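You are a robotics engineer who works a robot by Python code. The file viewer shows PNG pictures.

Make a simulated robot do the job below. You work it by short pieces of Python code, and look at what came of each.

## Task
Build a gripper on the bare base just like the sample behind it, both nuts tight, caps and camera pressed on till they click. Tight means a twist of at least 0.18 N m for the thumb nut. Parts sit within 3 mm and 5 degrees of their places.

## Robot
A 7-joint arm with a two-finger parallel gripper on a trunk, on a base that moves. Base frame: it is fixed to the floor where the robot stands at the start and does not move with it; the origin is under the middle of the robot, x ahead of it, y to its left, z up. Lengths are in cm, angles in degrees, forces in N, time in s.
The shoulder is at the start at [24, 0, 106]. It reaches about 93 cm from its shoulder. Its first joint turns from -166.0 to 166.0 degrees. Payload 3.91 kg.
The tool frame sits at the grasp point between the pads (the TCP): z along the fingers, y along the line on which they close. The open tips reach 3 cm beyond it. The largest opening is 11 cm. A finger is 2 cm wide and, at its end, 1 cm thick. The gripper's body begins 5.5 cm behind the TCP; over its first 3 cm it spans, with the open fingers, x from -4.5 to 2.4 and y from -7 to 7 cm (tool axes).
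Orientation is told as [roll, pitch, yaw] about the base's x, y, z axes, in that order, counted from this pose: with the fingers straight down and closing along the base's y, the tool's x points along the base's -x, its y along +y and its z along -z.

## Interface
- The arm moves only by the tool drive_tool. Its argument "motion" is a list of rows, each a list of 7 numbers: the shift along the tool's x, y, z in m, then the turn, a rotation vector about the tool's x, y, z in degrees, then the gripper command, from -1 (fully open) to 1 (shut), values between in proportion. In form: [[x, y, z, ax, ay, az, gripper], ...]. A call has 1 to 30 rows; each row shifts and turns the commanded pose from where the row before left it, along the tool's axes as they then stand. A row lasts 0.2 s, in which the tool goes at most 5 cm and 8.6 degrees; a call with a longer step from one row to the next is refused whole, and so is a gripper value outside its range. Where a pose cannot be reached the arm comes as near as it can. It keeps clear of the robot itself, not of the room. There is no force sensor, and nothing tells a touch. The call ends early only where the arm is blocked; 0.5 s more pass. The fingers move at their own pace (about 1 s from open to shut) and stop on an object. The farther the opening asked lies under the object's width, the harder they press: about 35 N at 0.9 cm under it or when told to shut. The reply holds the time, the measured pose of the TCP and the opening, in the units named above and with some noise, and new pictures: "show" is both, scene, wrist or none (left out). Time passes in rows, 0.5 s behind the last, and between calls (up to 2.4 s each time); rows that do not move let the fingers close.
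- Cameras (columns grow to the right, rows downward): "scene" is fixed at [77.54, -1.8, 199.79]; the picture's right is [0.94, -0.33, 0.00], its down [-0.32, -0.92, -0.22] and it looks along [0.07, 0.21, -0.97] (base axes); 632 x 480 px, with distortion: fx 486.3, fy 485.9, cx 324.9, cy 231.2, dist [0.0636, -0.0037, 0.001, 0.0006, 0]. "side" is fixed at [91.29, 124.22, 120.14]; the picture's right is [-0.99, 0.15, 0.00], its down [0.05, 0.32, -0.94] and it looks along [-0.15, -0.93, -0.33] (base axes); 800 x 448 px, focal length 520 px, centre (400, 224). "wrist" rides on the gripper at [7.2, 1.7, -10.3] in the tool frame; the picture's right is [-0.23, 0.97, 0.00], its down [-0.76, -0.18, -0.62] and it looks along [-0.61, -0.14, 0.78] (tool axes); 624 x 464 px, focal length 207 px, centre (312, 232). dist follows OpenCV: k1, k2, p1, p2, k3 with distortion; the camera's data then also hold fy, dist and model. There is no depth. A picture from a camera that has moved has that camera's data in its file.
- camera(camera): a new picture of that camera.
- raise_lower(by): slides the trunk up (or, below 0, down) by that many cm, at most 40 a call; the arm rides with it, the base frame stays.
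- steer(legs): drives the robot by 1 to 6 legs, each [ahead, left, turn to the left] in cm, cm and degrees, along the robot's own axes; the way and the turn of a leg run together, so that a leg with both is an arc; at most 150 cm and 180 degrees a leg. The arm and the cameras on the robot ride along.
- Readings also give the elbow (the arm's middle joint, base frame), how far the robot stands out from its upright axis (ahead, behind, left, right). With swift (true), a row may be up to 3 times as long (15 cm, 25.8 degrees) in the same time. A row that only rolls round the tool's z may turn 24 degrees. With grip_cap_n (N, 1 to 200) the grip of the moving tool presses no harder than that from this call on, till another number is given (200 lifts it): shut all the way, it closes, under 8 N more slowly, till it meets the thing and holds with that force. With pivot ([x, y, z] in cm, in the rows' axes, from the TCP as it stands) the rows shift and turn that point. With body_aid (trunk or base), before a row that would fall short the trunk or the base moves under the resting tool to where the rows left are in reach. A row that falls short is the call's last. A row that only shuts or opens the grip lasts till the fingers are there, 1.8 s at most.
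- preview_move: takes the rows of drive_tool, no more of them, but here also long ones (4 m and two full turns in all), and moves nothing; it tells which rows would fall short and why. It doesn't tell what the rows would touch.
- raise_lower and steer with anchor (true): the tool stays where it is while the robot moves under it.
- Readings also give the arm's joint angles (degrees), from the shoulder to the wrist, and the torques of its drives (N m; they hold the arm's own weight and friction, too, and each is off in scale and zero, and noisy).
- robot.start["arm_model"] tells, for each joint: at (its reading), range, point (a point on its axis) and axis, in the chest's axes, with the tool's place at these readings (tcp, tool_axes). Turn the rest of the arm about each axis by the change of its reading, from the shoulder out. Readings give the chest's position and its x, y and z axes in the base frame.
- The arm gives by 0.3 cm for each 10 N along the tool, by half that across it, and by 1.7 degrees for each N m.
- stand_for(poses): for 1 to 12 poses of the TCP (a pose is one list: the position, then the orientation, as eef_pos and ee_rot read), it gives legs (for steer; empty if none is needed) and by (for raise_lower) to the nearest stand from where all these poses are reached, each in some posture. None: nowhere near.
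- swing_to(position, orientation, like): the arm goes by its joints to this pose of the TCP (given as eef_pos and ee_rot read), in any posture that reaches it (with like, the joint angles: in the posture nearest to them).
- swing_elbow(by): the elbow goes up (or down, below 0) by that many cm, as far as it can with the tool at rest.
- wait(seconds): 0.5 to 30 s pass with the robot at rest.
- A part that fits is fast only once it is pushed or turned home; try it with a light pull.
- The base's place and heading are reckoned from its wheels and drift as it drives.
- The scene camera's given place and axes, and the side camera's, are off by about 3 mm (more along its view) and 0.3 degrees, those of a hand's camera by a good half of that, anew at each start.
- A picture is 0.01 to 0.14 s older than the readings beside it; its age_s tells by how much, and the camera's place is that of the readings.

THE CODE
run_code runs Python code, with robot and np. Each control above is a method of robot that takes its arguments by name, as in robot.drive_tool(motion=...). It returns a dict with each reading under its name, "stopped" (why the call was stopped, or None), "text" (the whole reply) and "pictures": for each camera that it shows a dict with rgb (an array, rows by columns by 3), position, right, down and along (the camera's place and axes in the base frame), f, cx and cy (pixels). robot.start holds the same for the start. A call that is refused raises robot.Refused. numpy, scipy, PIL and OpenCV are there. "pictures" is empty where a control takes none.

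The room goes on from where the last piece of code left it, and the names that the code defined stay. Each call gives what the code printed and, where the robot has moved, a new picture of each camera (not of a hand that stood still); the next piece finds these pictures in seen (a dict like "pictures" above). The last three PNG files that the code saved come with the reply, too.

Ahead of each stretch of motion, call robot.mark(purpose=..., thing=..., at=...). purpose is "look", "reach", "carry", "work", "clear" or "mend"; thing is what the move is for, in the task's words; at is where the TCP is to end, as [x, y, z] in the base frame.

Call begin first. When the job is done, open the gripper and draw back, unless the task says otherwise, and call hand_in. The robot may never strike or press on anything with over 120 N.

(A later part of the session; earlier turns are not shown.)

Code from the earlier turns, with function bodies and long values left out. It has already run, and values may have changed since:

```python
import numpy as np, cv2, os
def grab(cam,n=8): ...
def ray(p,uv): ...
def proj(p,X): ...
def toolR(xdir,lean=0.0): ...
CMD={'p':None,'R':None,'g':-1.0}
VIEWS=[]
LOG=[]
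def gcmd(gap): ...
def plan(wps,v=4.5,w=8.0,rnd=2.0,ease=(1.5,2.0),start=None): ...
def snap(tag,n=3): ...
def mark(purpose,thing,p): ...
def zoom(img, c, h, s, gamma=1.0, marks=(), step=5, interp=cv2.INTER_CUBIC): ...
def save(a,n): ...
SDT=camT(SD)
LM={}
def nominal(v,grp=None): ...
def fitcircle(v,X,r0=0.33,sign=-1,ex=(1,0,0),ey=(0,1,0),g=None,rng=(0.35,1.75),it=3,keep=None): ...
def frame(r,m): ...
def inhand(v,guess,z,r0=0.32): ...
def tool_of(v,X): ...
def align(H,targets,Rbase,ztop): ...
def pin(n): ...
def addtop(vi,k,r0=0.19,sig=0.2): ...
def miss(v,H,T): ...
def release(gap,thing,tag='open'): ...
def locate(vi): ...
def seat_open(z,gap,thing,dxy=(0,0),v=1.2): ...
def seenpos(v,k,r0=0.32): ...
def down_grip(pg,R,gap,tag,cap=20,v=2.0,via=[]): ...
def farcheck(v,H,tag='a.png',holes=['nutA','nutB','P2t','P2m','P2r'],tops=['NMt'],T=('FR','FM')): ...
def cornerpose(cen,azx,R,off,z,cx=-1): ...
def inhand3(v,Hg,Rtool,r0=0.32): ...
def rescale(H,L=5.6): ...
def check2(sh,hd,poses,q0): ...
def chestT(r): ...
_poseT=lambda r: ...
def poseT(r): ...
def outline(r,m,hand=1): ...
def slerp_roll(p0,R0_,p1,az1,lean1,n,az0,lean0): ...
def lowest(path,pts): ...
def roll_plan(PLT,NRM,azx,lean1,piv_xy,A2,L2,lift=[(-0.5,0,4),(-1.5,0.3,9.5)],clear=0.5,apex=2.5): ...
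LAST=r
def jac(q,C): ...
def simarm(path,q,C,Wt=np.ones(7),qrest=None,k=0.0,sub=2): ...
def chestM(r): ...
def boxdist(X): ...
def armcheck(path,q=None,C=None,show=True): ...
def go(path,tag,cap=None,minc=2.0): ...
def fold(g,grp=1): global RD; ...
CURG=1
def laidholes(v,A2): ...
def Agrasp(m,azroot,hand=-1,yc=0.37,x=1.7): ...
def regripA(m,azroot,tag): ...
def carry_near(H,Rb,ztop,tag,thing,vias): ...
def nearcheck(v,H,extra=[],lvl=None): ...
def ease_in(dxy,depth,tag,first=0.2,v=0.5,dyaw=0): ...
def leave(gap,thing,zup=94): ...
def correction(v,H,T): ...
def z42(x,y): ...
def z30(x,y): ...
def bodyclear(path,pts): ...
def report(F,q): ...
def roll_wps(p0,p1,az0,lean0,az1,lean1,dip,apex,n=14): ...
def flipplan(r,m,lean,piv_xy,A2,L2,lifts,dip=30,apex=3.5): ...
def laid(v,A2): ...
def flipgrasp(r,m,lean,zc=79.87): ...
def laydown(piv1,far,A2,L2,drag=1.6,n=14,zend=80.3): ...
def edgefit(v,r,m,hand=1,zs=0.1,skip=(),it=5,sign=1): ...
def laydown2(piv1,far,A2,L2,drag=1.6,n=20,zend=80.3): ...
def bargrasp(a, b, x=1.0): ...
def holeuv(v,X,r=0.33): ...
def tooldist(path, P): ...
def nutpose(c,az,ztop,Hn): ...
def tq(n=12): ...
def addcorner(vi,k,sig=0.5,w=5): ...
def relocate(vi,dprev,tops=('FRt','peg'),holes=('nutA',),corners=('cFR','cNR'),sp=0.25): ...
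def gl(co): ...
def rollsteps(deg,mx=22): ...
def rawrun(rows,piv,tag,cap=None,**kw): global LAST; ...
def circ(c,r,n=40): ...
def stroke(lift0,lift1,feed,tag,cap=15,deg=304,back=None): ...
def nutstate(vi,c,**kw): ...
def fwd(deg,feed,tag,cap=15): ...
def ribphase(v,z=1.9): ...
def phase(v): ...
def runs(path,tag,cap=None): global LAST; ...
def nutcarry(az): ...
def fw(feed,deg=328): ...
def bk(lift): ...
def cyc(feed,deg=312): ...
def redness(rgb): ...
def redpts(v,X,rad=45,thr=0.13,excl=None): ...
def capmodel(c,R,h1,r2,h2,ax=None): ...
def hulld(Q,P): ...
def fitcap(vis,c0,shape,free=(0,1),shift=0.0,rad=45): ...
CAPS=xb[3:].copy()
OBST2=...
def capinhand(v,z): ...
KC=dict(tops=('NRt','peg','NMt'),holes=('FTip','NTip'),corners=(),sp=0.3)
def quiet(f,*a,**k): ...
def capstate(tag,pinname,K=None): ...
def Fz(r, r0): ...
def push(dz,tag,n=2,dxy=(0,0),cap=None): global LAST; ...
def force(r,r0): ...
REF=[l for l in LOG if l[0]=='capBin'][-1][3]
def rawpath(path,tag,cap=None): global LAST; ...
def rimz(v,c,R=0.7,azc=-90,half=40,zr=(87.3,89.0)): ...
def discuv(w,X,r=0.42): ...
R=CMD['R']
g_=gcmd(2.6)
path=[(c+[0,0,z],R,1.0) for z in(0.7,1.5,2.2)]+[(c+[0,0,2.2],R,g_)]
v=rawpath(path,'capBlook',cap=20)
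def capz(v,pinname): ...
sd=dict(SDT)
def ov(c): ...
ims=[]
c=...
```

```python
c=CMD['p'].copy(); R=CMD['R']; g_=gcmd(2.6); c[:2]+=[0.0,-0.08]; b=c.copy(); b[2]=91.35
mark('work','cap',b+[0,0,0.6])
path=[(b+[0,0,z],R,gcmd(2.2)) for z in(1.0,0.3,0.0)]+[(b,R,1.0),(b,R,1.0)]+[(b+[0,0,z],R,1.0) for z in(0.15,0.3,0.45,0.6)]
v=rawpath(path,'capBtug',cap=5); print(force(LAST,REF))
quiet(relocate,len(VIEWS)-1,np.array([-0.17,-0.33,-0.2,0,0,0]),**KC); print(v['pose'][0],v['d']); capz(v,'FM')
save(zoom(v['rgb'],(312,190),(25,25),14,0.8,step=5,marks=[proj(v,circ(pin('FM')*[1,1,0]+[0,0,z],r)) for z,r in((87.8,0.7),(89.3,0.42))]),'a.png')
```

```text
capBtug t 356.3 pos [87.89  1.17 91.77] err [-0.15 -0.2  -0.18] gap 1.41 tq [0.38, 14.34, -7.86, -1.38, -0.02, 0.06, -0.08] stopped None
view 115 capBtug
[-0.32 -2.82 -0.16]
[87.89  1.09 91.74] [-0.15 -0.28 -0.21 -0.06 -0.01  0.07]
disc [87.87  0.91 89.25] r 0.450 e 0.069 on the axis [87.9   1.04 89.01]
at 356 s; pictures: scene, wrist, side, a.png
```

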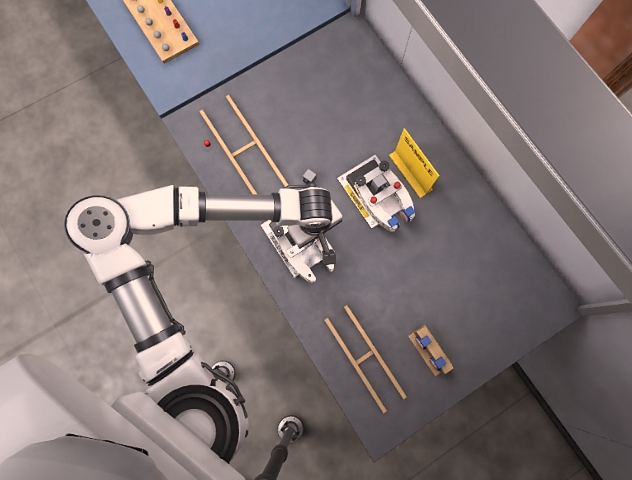

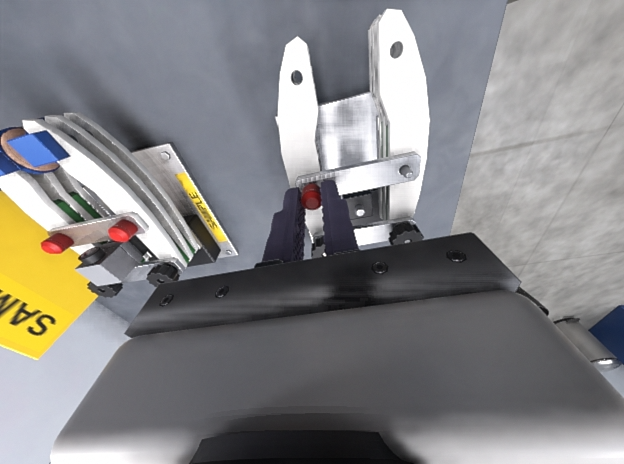

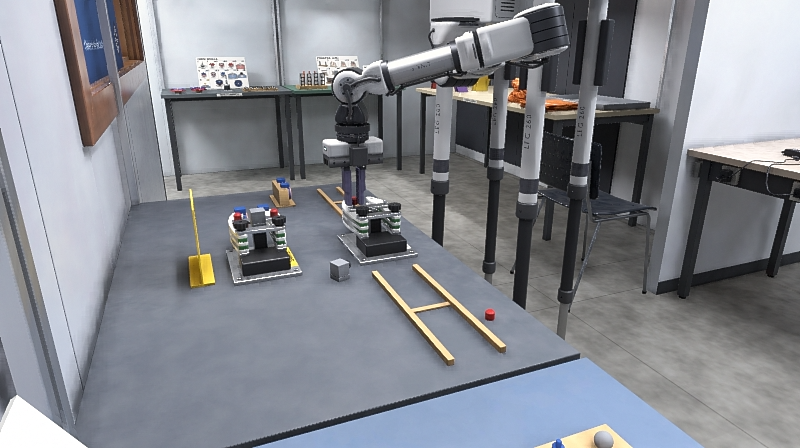

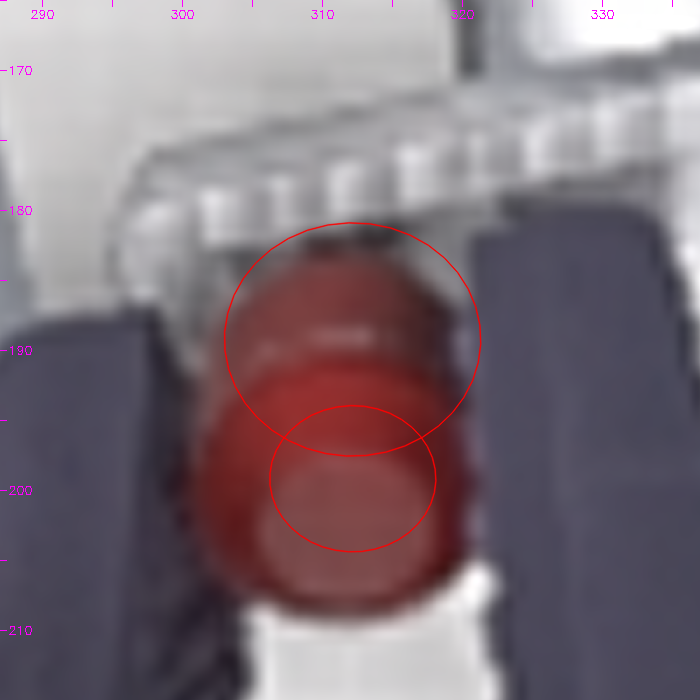

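```python
c=CMD['p'].copy(); R=CMD['R']
mark('mend','cap',c+[0,0,0.9])
path=[(c,R,1.0)]+[(c+[0,0,z],R,1.0) for z in(0.5,1.5,2.6,3.3,3.4,3.0,2.2,1.4,1.0)]
v=rawpath(path,'capBclear',cap=200)
quiet(relocate,len(VIEWS)-1,np.array([-0.17,-0.33,-0.15,0,0,0]),**KC); print(v['pose'][0],v['d']); X=capinhand(v,1.9)
sd2=dict(SDT); sd2['rgb']=grab('side',10)['rgb']
save(np.hstack([zoom(v['rgb'],(312,192),(25,25),14,0.8,step=5),zoom(sd2['rgb'],(355,199),(12.5,12.5),28,0.8,step=5,marks=[proj(sd2,circ(pin('FM')*[1,1,0]+[0,0,z],r)) for z,r in((88.6,0.25),)])]),'a.png')
```

```text
capBclear t 358.6 pos [87.87  1.14 92.86] err [-0.16 -0.22 -0.09] gap 1.35 tq [0.05, 14.29, -7.55, -1.34, 0.1, -0.13, -0.09] stopped None
view 116 capBclear
[87.87  1.08 92.84] [-0.16 -0.28 -0.11 -0.05 -0.01  0.08]
top disc [ 0.1  -0.02  1.9 ] r 0.424 e 0.015
at 359 s; pictures: scene, wrist, side, a.png
```

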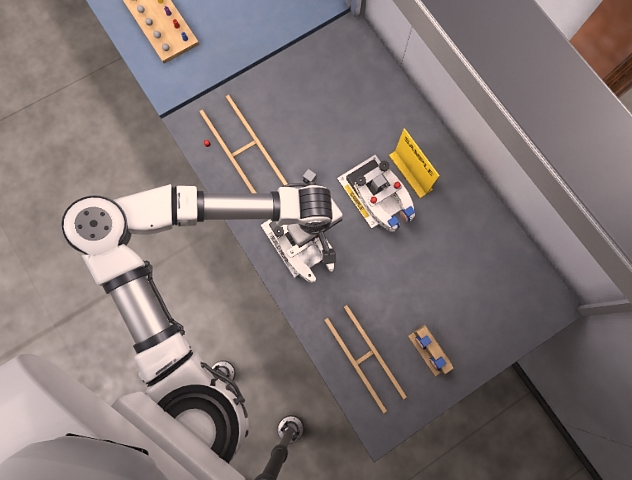

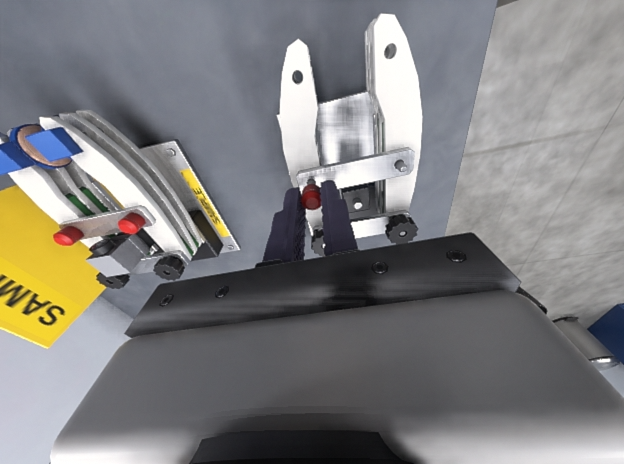

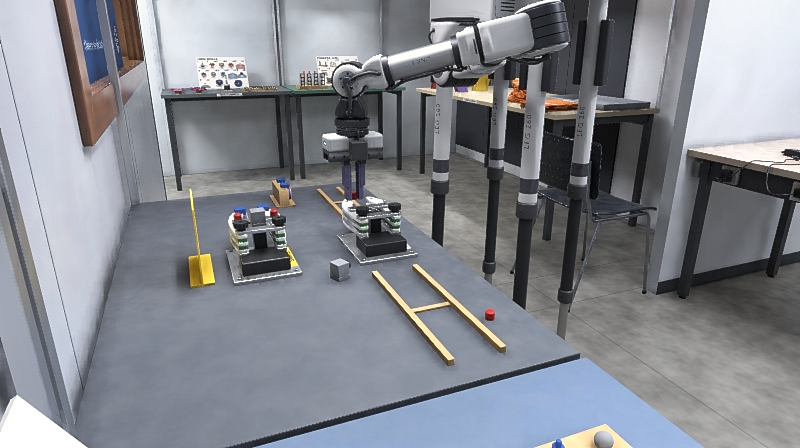

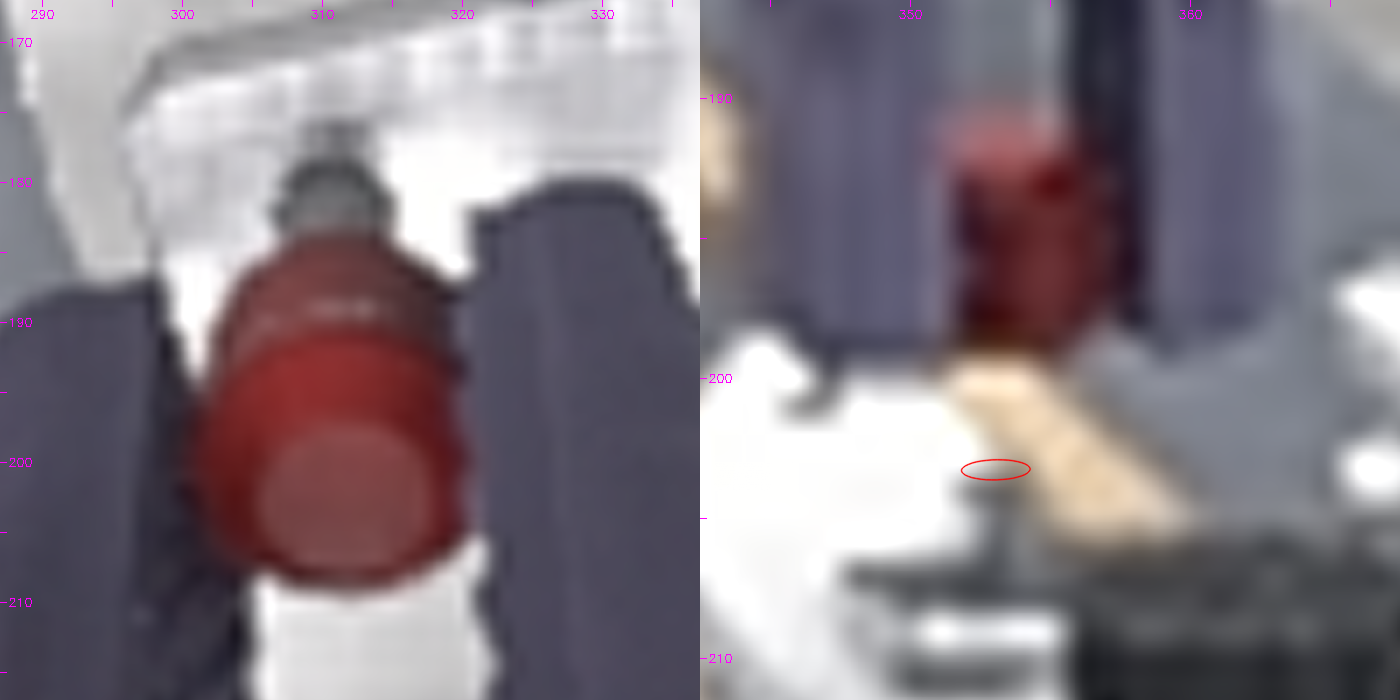

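```python
def tiprects(v,gap,z=3.0):
    p,R=v['pose']; return [np.array([[x,s*y,z] for x,y in((-1,gap/2),(1,gap/2),(1,gap/2+1),(-1,gap/2+1),(-1,gap/2))])@R.T+p for s in(1,-1)]
w=VIEWS[114]; ims=[]
for S_,w,gap,ct in ((sd,VIEWS[114],2.61,np.array([87.89,1.05,89.32])),(sd2,VIEWS[116],1.4,VIEWS[116]['pose'][0]+VIEWS[116]['pose'][1]@X)):
    mk=[proj(S_,t) for t in tiprects(w,gap)]+[proj(S_,circ(ct,0.42)),proj(S_,circ(ct-[0,0,1.34],0.7)),proj(S_,circ(LM['FMt'],0.2))]
    ims.append(np.vstack([zoom(S_['rgb'],(354,199),(14,11),28,0.7,step=5,marks=m) for m in(mk,[])]))
save(np.hstack(ims),'a.png')
```

```text
at 359 s; pictures: a.png
```

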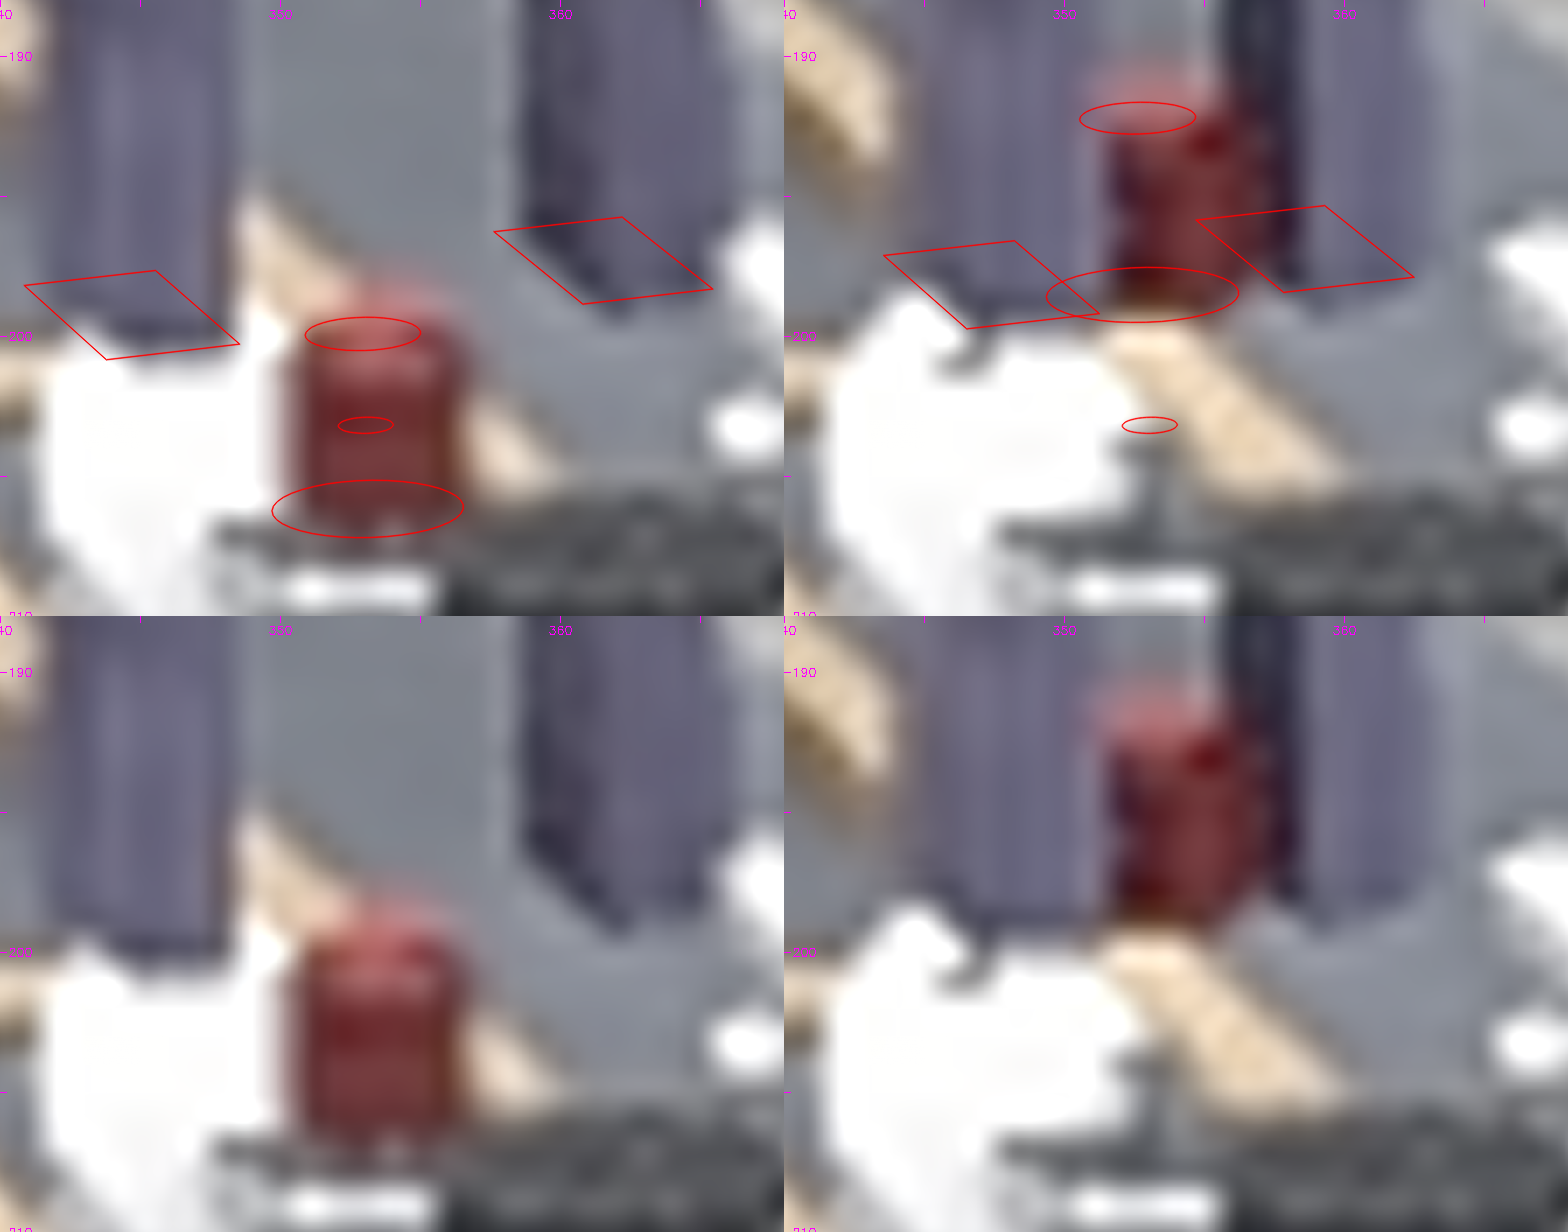

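```python
c=CMD['p'].copy()+[0,0.03,0]; R=CMD['R']
mark('work','cap',c-[0,0,1.7])
path=[(c-[0,0,z],R,1.0) for z in(0.3,0.7,1.05,1.35,1.6,1.85,2.1,2.35,2.55,2.55)]
v=rawpath(path,'capBpress3',cap=200); print(force(LAST,REF))
quiet(relocate,len(VIEWS)-1,np.array([-0.17,-0.4,0.75,0,0,0]),**KC); print(v['pose'][0],v['d']); X=capinhand(v,1.9)
c=CMD['p'].copy()
path=[(c+[0,0,z],R,1.0) for z in(0.45,0.85,0.85,0.85,1.0,1.15,1.3,1.45)]
v=rawpath(path,'capBtug2',cap=5); print(force(LAST,REF))
quiet(relocate,len(VIEWS)-1,np.array([-0.17,-0.33,-0.2,0,0,0]),**KC); print(v['pose'][0],v['d']); X=capinhand(v,2.2)
save(np.hstack([zoom(w['rgb'],(312,192),(25,25),14,0.8,step=5,marks=[proj(w,circ(pin('FM')*[1,1,0]+[0,0,z],r)) for z,r in((87.9,0.7),(89.3,0.42))]) for w in VIEWS[-2:]]),'a.png')
```

```text
capBpress3 t 360.7 pos [87.92  1.24 91.15] err [-0.12 -0.15  0.75] gap 1.35 tq [0.54, 10.09, -0.42, -0.84, 0.06, -0.47, -0.1] stopped None
view 117 capBpress3
[  0.72  -2.67 -22.15]
[87.92  1.11 91.09] [-0.12 -0.29  0.69  0.05 -0.01  0.08]
top disc [ 0.09 -0.02  1.9 ] r 0.423 e 0.012
capBtug2 t 362.7 pos [87.98  1.31 91.66] err [-0.06 -0.08 -0.19] gap 1.46 tq [-0.05, 13.65, -7.37, -1.58, 0.0, -0.04, 0.0] stopped None
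view 118 capBtug2
[ 0.04 -2.3  -2.38]
[87.94  1.13 91.65] [-0.1  -0.27 -0.2   0.01 -0.01  0.09]
top disc [-0.06 -0.06  2.2 ] r 0.437 e 0.012
at 363 s; pictures: scene, wrist, side, a.png
```

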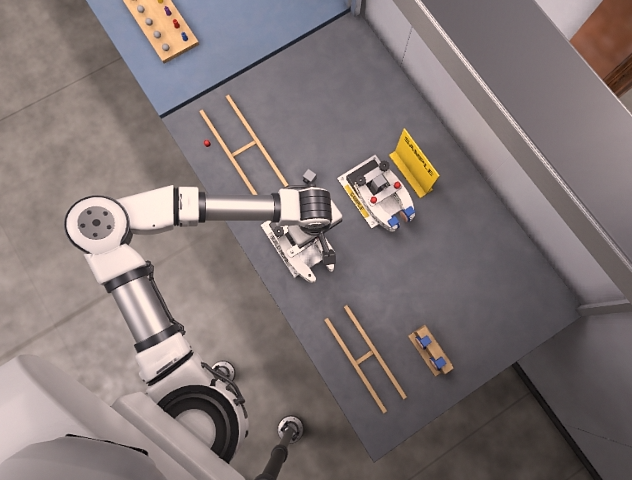

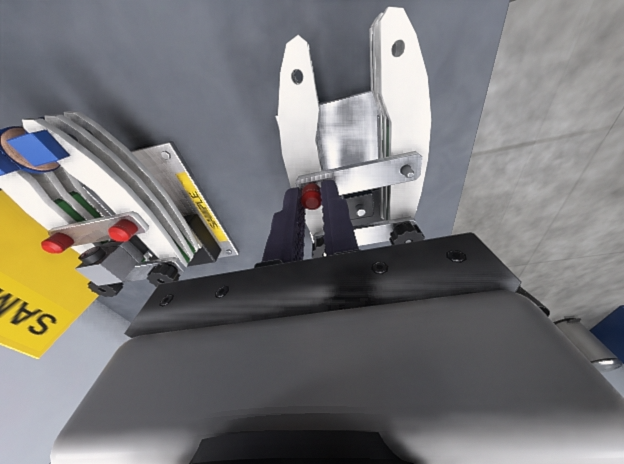

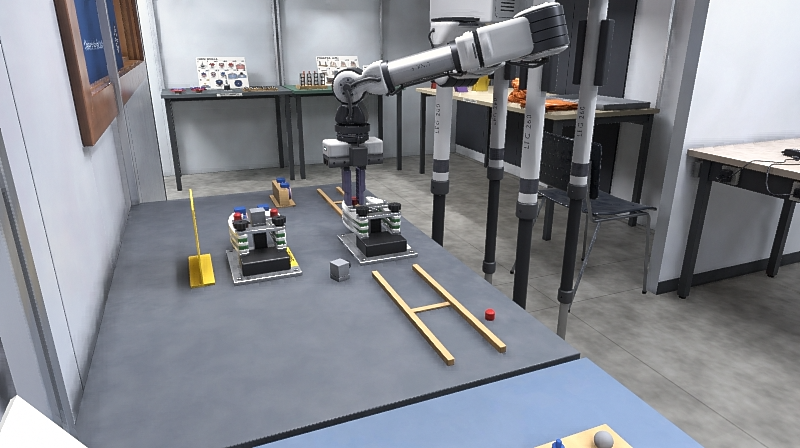

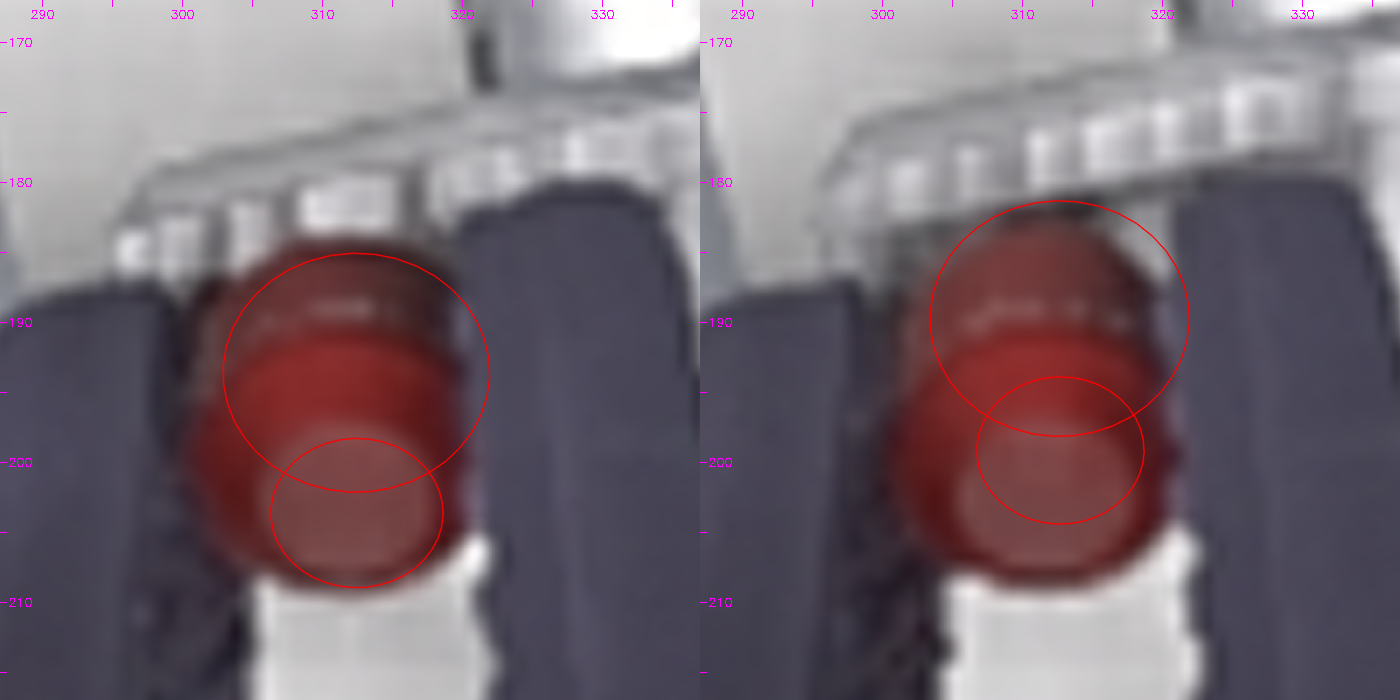

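```python
c=CMD['p'].copy(); R=CMD['R']; z0=c[2]
def Z(z): return np.array([c[0],c[1],z])
mark('mend','cap',Z(92.3))
g_=gcmd(2.2)
path=[(c,R,1.0)]+[(Z(z),R,1.0) for z in(92.5,93.8,95.0,95.2,94.2,92.9,92.2,91.7,91.3,90.95,90.6,90.6,91.05)]
v=rawpath(path,'capBset4',cap=200); print(force(LAST,REF))
quiet(relocate,len(VIEWS)-1,np.array([-0.17,-0.33,0.1,0,0,0]),**KC); print(v['pose'][0],v['d']); X=capinhand(v,1.9)
c[1]-=0.05
path=[(Z(91.2),R,g_)]+[(Z(z),R,g_) for z in(91.9,92.6,92.95)]+[(Z(92.95),R,1.0)]+[(Z(z),R,1.0) for z in(92.6,92.25,91.9,91.5,91.1,90.7,90.35,90.35)]
path=[(CMD['p'].copy(),R,g_)]+path[1:]
v=rawpath(path,'capBtop2',cap=20); print(force(LAST,REF))
quiet(relocate,len(VIEWS)-1,np.array([-0.17,-0.33,1.9,0,0,0]),**KC); print(v['pose'][0],v['d'])
save(np.hstack([zoom(w['rgb'],(312,188),(22,22),14,0.8,step=5,marks=[proj(w,circ(pin('FM')*[1,1,0]+[0,0,z],r)) for z,r in((87.85,0.7),)]) for w in (VIEWS[113],VIEWS[-2],VIEWS[-1])]),'a.png')
```

```text
capBset4 t 365.8 pos [87.77  1.3  91.18] err [-0.27 -0.09  0.13] gap 1.38 tq [-0.22, 12.71, -5.3, -1.23, 0.12, -0.3, -0.06] stopped None
view 119 capBset4
[-0.24 -2.18 -7.9 ]
[87.93  1.11 91.13] [-0.11 -0.29  0.08  0.08  0.01  0.02]
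top disc [ 0.11 -0.02  1.9 ] r 0.426 e 0.010
capBtop2 t 370.1 pos [87.94  1.24 92.5 ] err [-0.1  -0.11  2.15] gap 0.02 tq [0.99, 3.45, 10.07, -0.06, 0.2, -0.91, -0.04] stopped None
view 120 capBtop2
[  3.69  -2.3  -54.97]
[87.91  1.08 92.39] [-0.12 -0.26  2.04  0.06 -0.04  0.06]
at 370 s; pictures: scene, wrist, side, a.png
```

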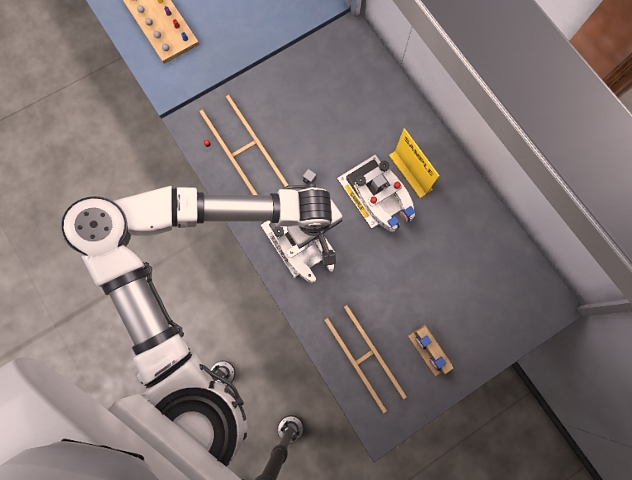

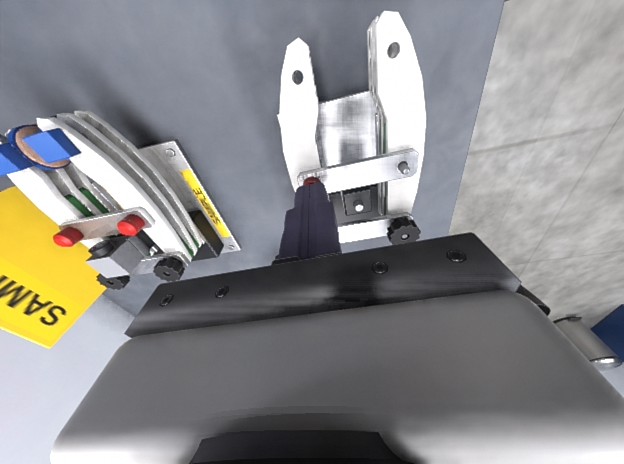

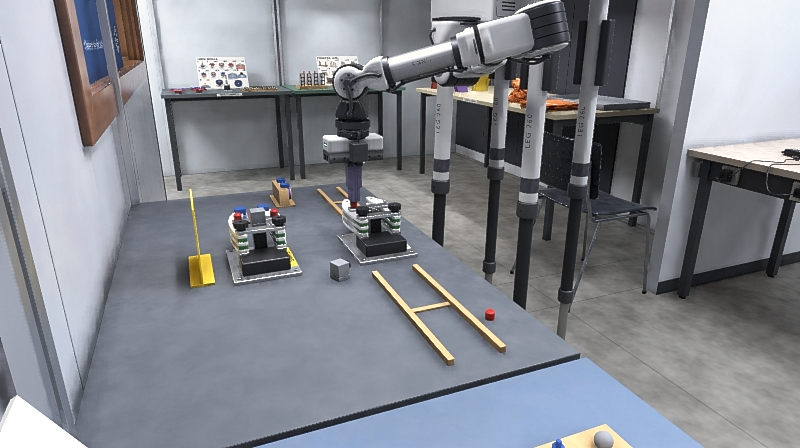

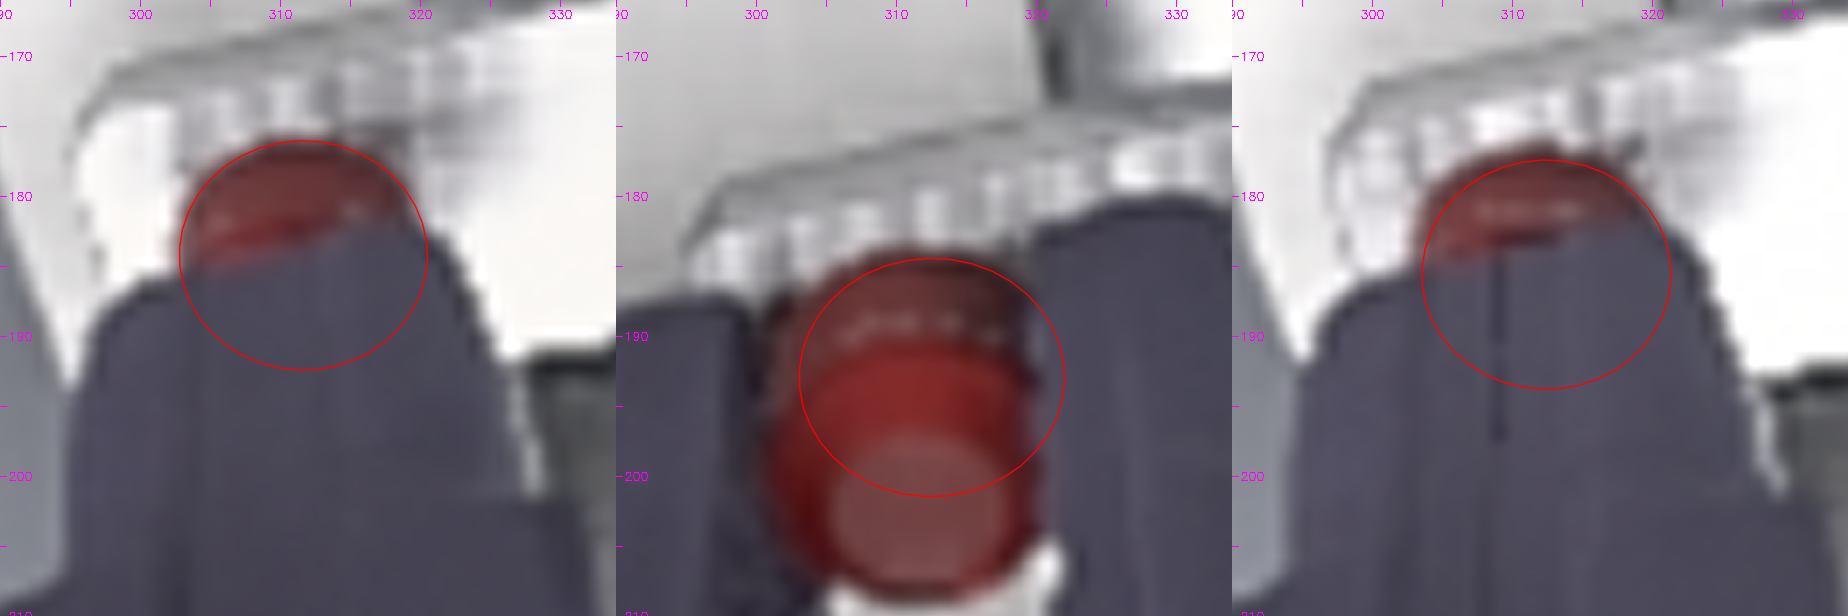

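```python
c=CMD['p'].copy(); R=CMD['R']; c[0]-=0.03; c[1]+=0.03; g_=gcmd(2.0)
mark('work','cap',Z(91.9))
path=[(Z(z),R,1.0) for z in(91.2,92.1,92.8)]+[(Z(92.8),R,g_)]+[(Z(z),R,g_) for z in(92.2,91.6,91.45)]
v=rawpath(path,'capBready',cap=20)
quiet(relocate,len(VIEWS)-1,np.array([-0.13,-0.3,-0.1,0,0,0]),**KC); print(v['pose'][0],v['d']); capz(v,'FM')
path=[(Z(91.45),R,1.0)]*2+[(Z(z),R,1.0) for z in(91.6,91.75,91.9,92.0)]
v=rawpath(path,'capBtug3',cap=1.5)
quiet(relocate,len(VIEWS)-1,np.array([-0.13,-0.3,-0.2,0,0,0]),**KC); print(v['pose'][0],v['d'])
save(np.hstack([zoom(w['rgb'],(312,192),(25,25),14,0.8,step=5,marks=[proj(w,circ(pin('FM')*[1,1,0]+[0,0,z],r)) for z,r in((87.85,0.7),(89.2,0.42))]) for w in VIEWS[-2:]]),'a.png')
```

```text
capBready t 372.3 pos [87.88  1.14 91.31] err [-0.12 -0.24 -0.14] gap 2.04 tq [-0.33, 13.98, -6.93, -1.7, 0.16, -0.11, -0.08] stopped None
view 121 capBready
[87.89  1.06 91.32] [-0.12 -0.32 -0.13  0.09  0.01 -0.01]
disc [87.93  1.   89.25] r 0.425 e 0.034 on the axis [87.94  1.03 89.19]
capBtug3 t 374.8 pos [87.91  1.32 91.68] err [-0.1  -0.06 -0.32] gap 1.48 tq [-1.32, 16.13, -9.2, -1.56, -0.05, 0.39, 0.0] stopped None
view 122 capBtug3
[87.92  1.05 91.66] [-0.09 -0.32 -0.34  0.06 -0.01  0.  ]
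at 375 s; pictures: scene, wrist, side, a.png
```

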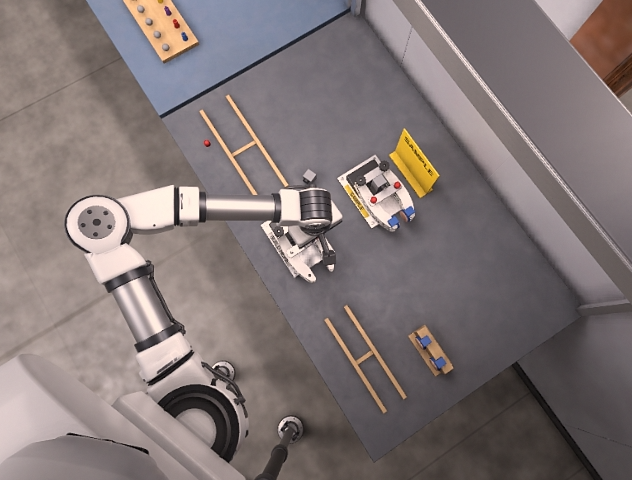

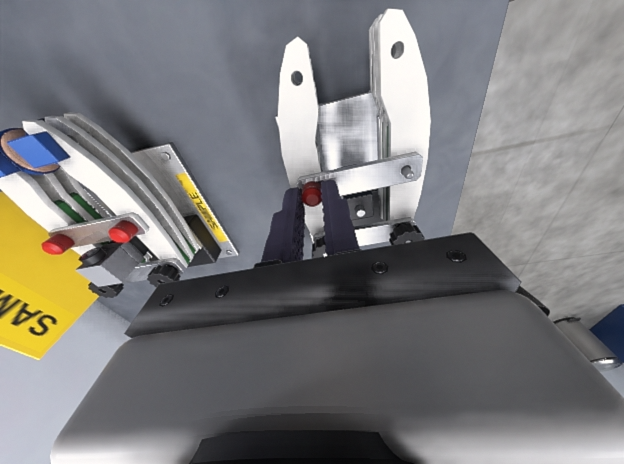

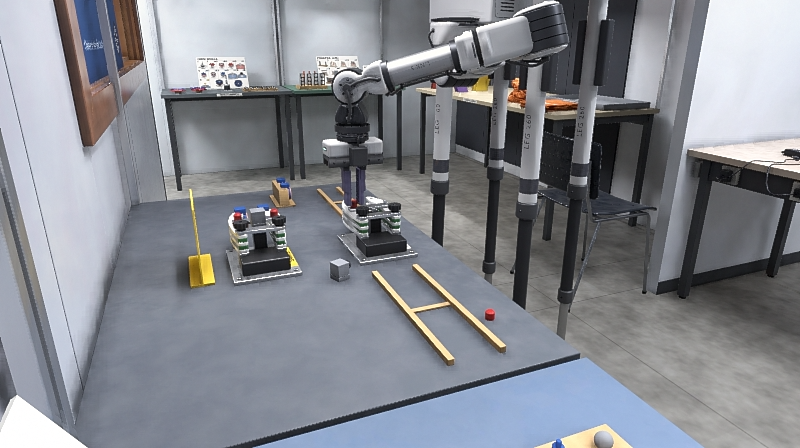

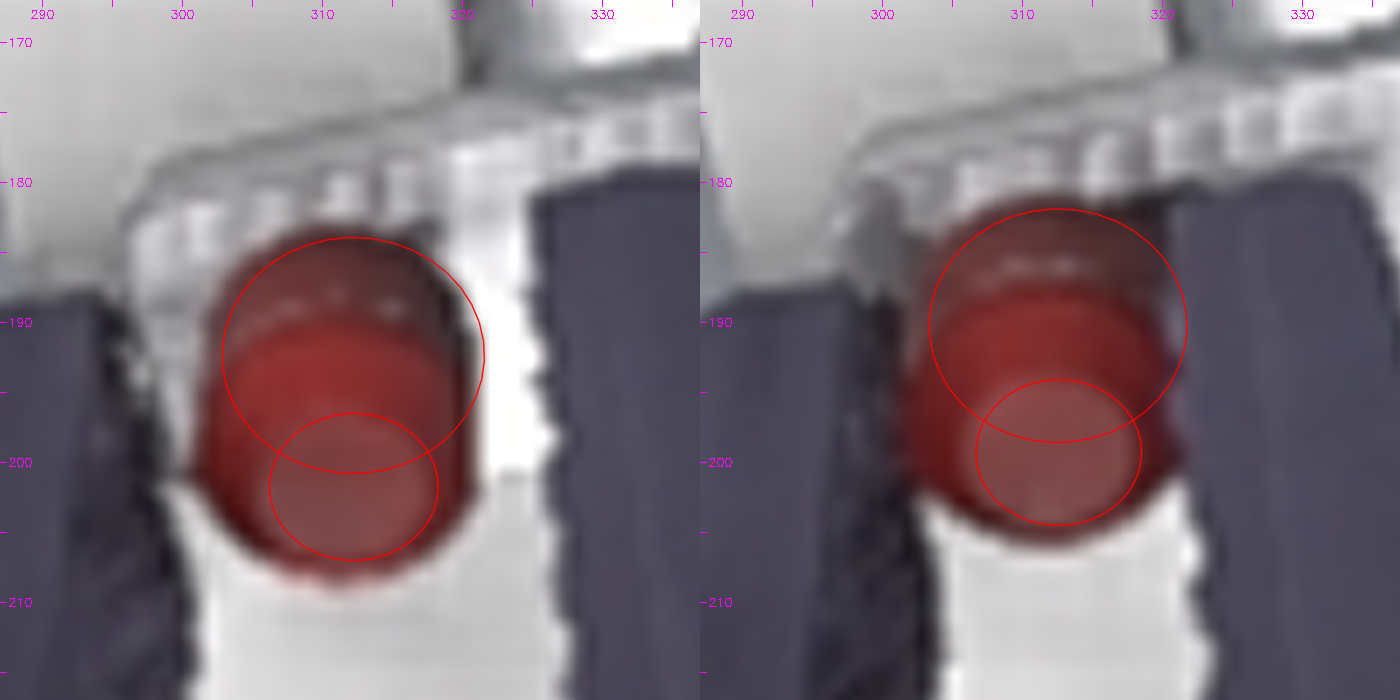

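```python
print(force(LAST,[l for l in LOG if l[0]=='capBready'][-1][3]))
pg=np.array([78.58,38.95,83.2]); Rg=toolR(0)
w0=leave(3.0,'cap',95.0); c=CMD['p'].copy()
mark('reach','cap',pg)
path=plan([w0,(np.array([85.5,12,96]),toolR(-55),gcmd(3.2)),(pg+[0.6,-3,8],toolR(-4),None),(pg+[0,0,2.3],Rg,None)],rnd=3,w=8.5)
OBST2=np.vstack([OBST2,circ([87.93,6.64,89.3],1.3,12),circ([87.88,1.04,89.3],0.7,8),[[81.2,y,81.2] for y in range(20,48)]])
print(len(path),tooldist(path+[(pg,Rg,gcmd(3.2))],OBST2))
go(path,'capAhover',cap=20); v=nominal(snap('capAhover'),CURG)
x=fitcap([len(VIEWS)-1],[78.58,38.95,79.9],CAPS,rad=25); x3=fitcap([len(VIEWS)-1],[78.58,38.95,79.9],CAPS,free=(0,1,2),rad=25)
print(discuv(v,x[:3]+[0,0,1.34]))
save(zoom(v['rgb'],(312,170),(70,60),7,0.8,step=10,marks=[proj(v,circ(x[:3]+[0,0,h],r)) for r,h in((0.73,0),(0.73,1.12),(0.42,1.34))]),'a.png')
```

```text
[-3.41  0.59  9.54]
open rows 1 t 375.5 pos [87.91  1.16 91.85] err [-0.1  -0.21 -0.15] [-0.1 -0.3  0.2] gap 3.0 
   q [-72.1, 102.3, 100.8, 123.0, 85.3, 74.0, 60.4] tq [-0.24, 13.78, -7.67, -1.74, 0.14, -0.09, -0.06] elbow [ 55.69  14.98 121.77] chestz 114.83
14 [1.4 3.  3.2 3.4 4.1 5.4 8.1 9.8 9.  8.2 7.5 5.2 2.7 2.1 1.6]
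arm: clear upper/fore/wrist [27.54 16.44  9.94] elbow z 115.4..124.1 end 115.4 
     limit margins [ 80.  18.  37.  24.  81.  39. 111.] end q [-77.  93. 110.  64.  79.  74.  35.]
capAhover rows 14 t 378.8 pos [78.24 38.61 85.25] err [-0.34 -0.34 -0.25] [-0.1 -0.   0.2] gap 3.21 
   q [-78.2, 92.8, 109.9, 65.0, 78.6, 73.4, 34.9] tq [0.2, 20.7, -6.93, -2.01, 0.03, 0.04, -0.05] elbow [ 51.51  15.94 115.39] chestz 114.83
view 123 capAhover
cap [78.86 39.32 79.9   0.73  1.12  0.5   1.34] cost 1.23 []
cap [78.94 39.3  80.07  0.73  1.12  0.5   1.34] cost 0.92 []
(array([306.78, 185.9 ]), array([78.85, 39.32, 81.24]), np.float64(0.44160707444522057), 0.007948036022325734)
at 379 s; pictures: scene, wrist, side, a.png
```

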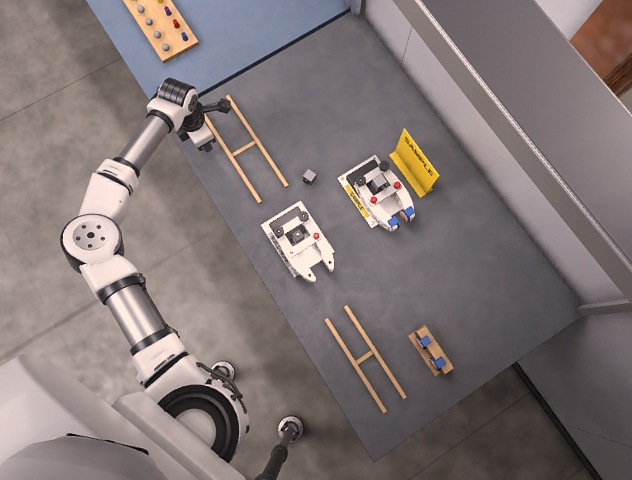

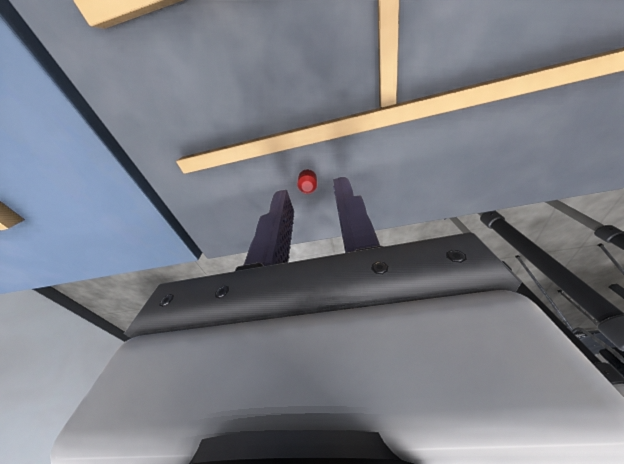

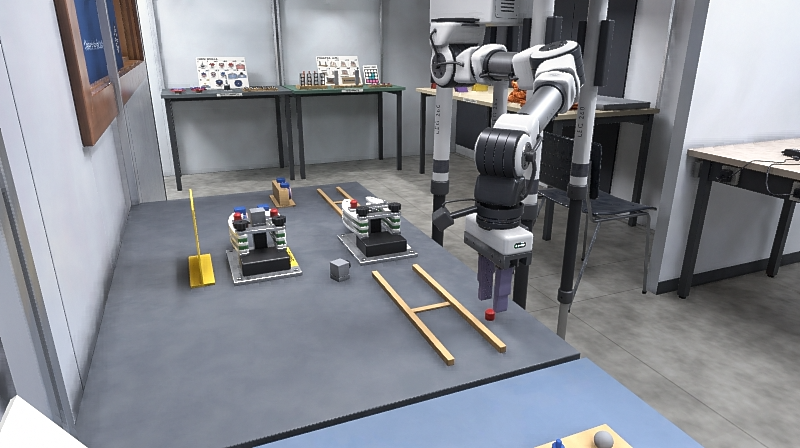

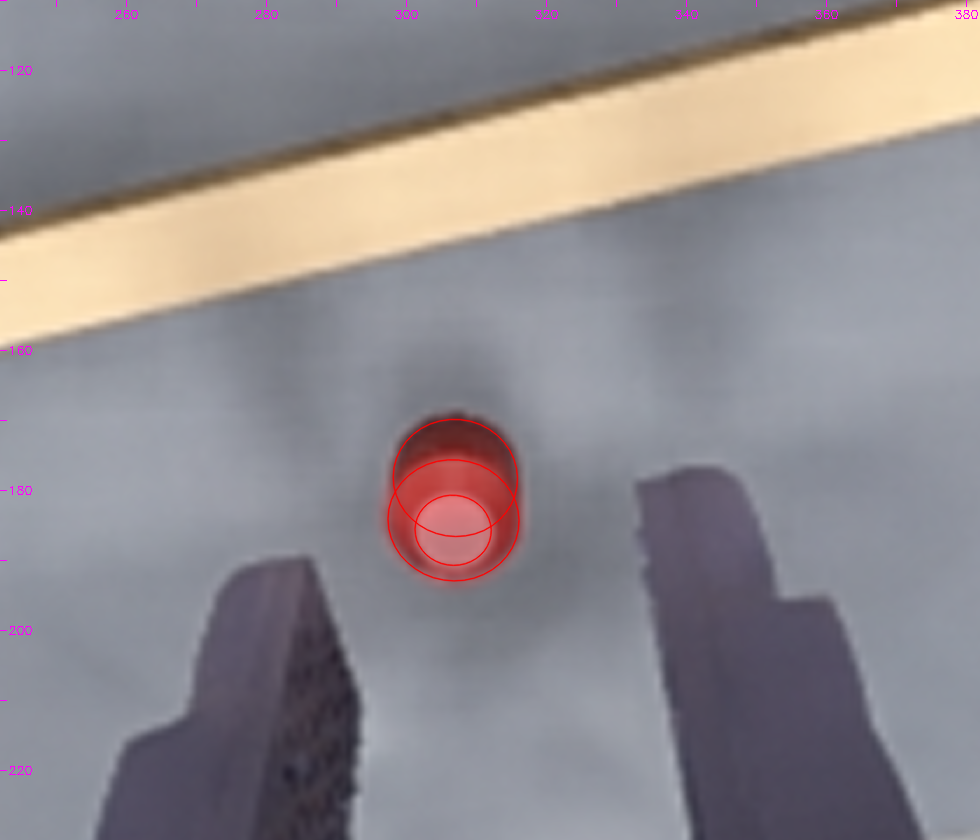

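```python
pg=np.array([79.0,39.29,83.5])
v=down_grip(pg,Rg,2.6,'capAgrip',cap=200)
X=capinhand(v,1.93)
save(zoom(v['rgb'],(312,198),(35,30),12,0.8,step=10),'a.png')
```

```text
capAgrip rows 5 t 380.9 pos [78.79 39.01 83.12] err [-0.21 -0.28 -0.38] [-0.3 -0.1  0.2] gap 1.37 
   q [-76.5, 90.8, 110.5, 62.0, 79.1, 72.5, 35.9] tq [-0.13, 21.88, -6.82, -2.89, 0.07, 0.03, -0.02] elbow [ 52.58  15.71 114.15] chestz 114.82
view 124 capAgrip
top disc [-0.06 -0.01  1.93] r 0.430 e 0.006
at 381 s; pictures: scene, wrist, side, a.png
```

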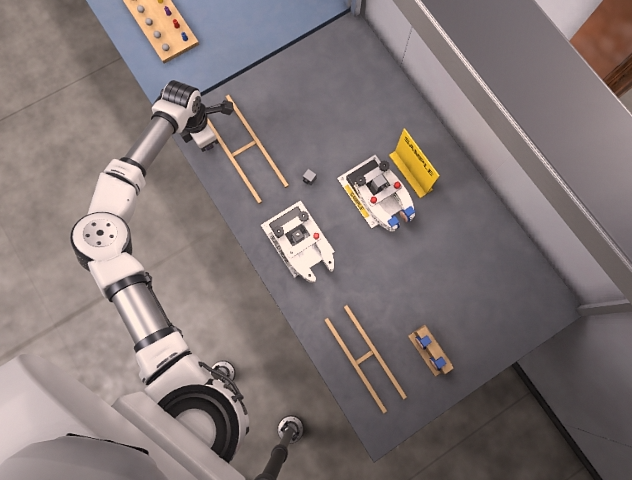

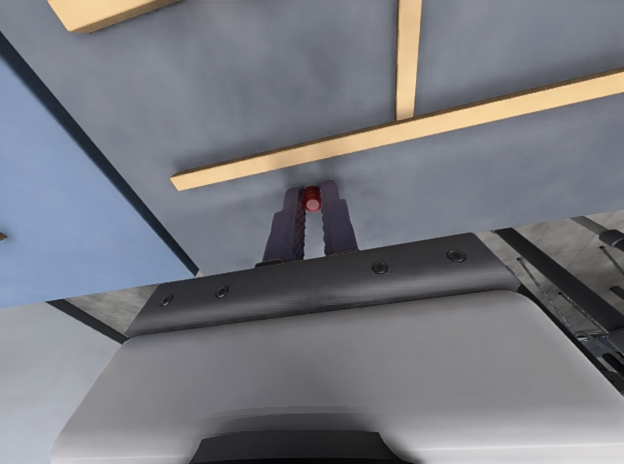

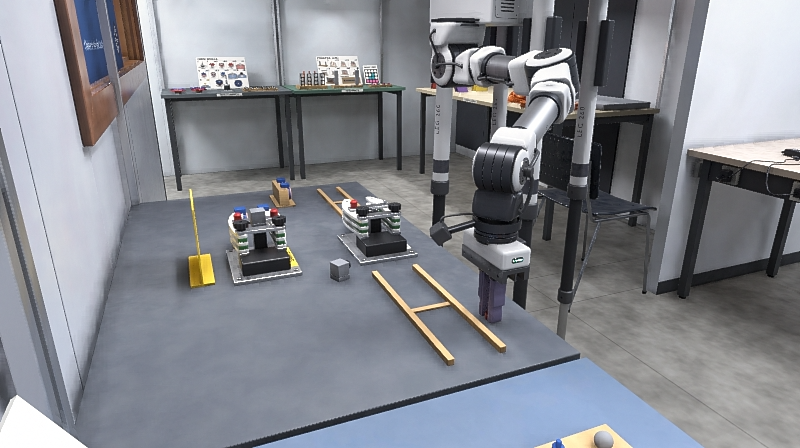

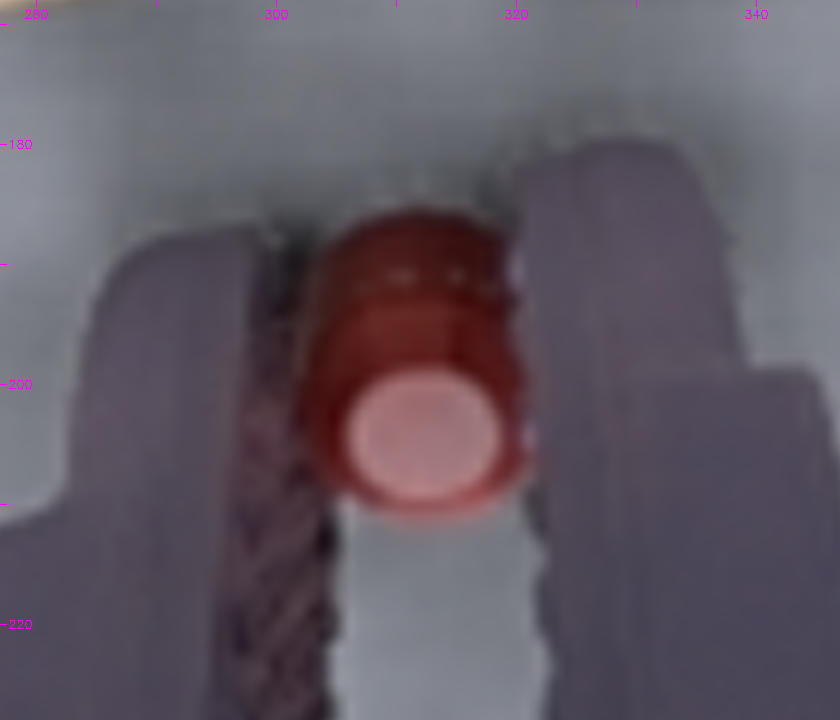

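```python
Hc=np.array([[0.0,0.0,1.83]]); c=CMD['p'].copy()
p,R=nutpose(pin('NM')+[0.2,0.2,0],0,88.6+0.9+1.34+0.15,Hc); print(p)
mark('carry','cap',p-[0,0,1.8])
path=plan([(c+[0,0,4],R,None),(np.array([79.5,19,94.5]),R,None),(p+[0,3,1.6],R,None),(p,R,None)],rnd=3,ease=(1.5,2.5))
print(len(path),tooldist(path,OBST2))
go(path,'capAover'); v=nominal(snap('capAover'),CURG); capinhand(v,1.83)
save(zoom(v['rgb'],(300,150),(150,110),4,1.0,step=10,marks=[proj(v,LM[k]) for k in ('FRt','FMt','NRt','NMt','peg','FTip','NTip','cFR','cFF','cNR','cNF')]),'a.png')
```

```text
[81.25  1.31 92.82]
12 [1.4 4.2 5.5 6.9 8.2 9.6 8.1 4.2 2.1 1.8 1.6 1.2]
arm: clear upper/fore/wrist [27.21 15.82  9.32] elbow z 114.9..127.5 end 127.2 
     limit margins [ 75.  12.  37.  14.  82.  40. 136.] end q [-81. 111. 103. 133.  82.  67. -28.]
capAover rows 12 t 383.8 pos [81.15  1.17 92.75] err [-0.1  -0.14 -0.07] [-0.3 -0.1  0.2] gap 1.37 
   q [-82.5, 106.7, 100.7, 133.3, 84.4, 70.9, -28.7] tq [-0.38, 12.59, -6.52, -2.07, 0.02, -0.06, 0.0] elbow [ 49.3   14.13 124.66] chestz 115.0
view 125 capAover
top disc [0.01 0.01 1.83] r 0.417 e 0.045
at 384 s; pictures: scene, wrist, side, a.png
```

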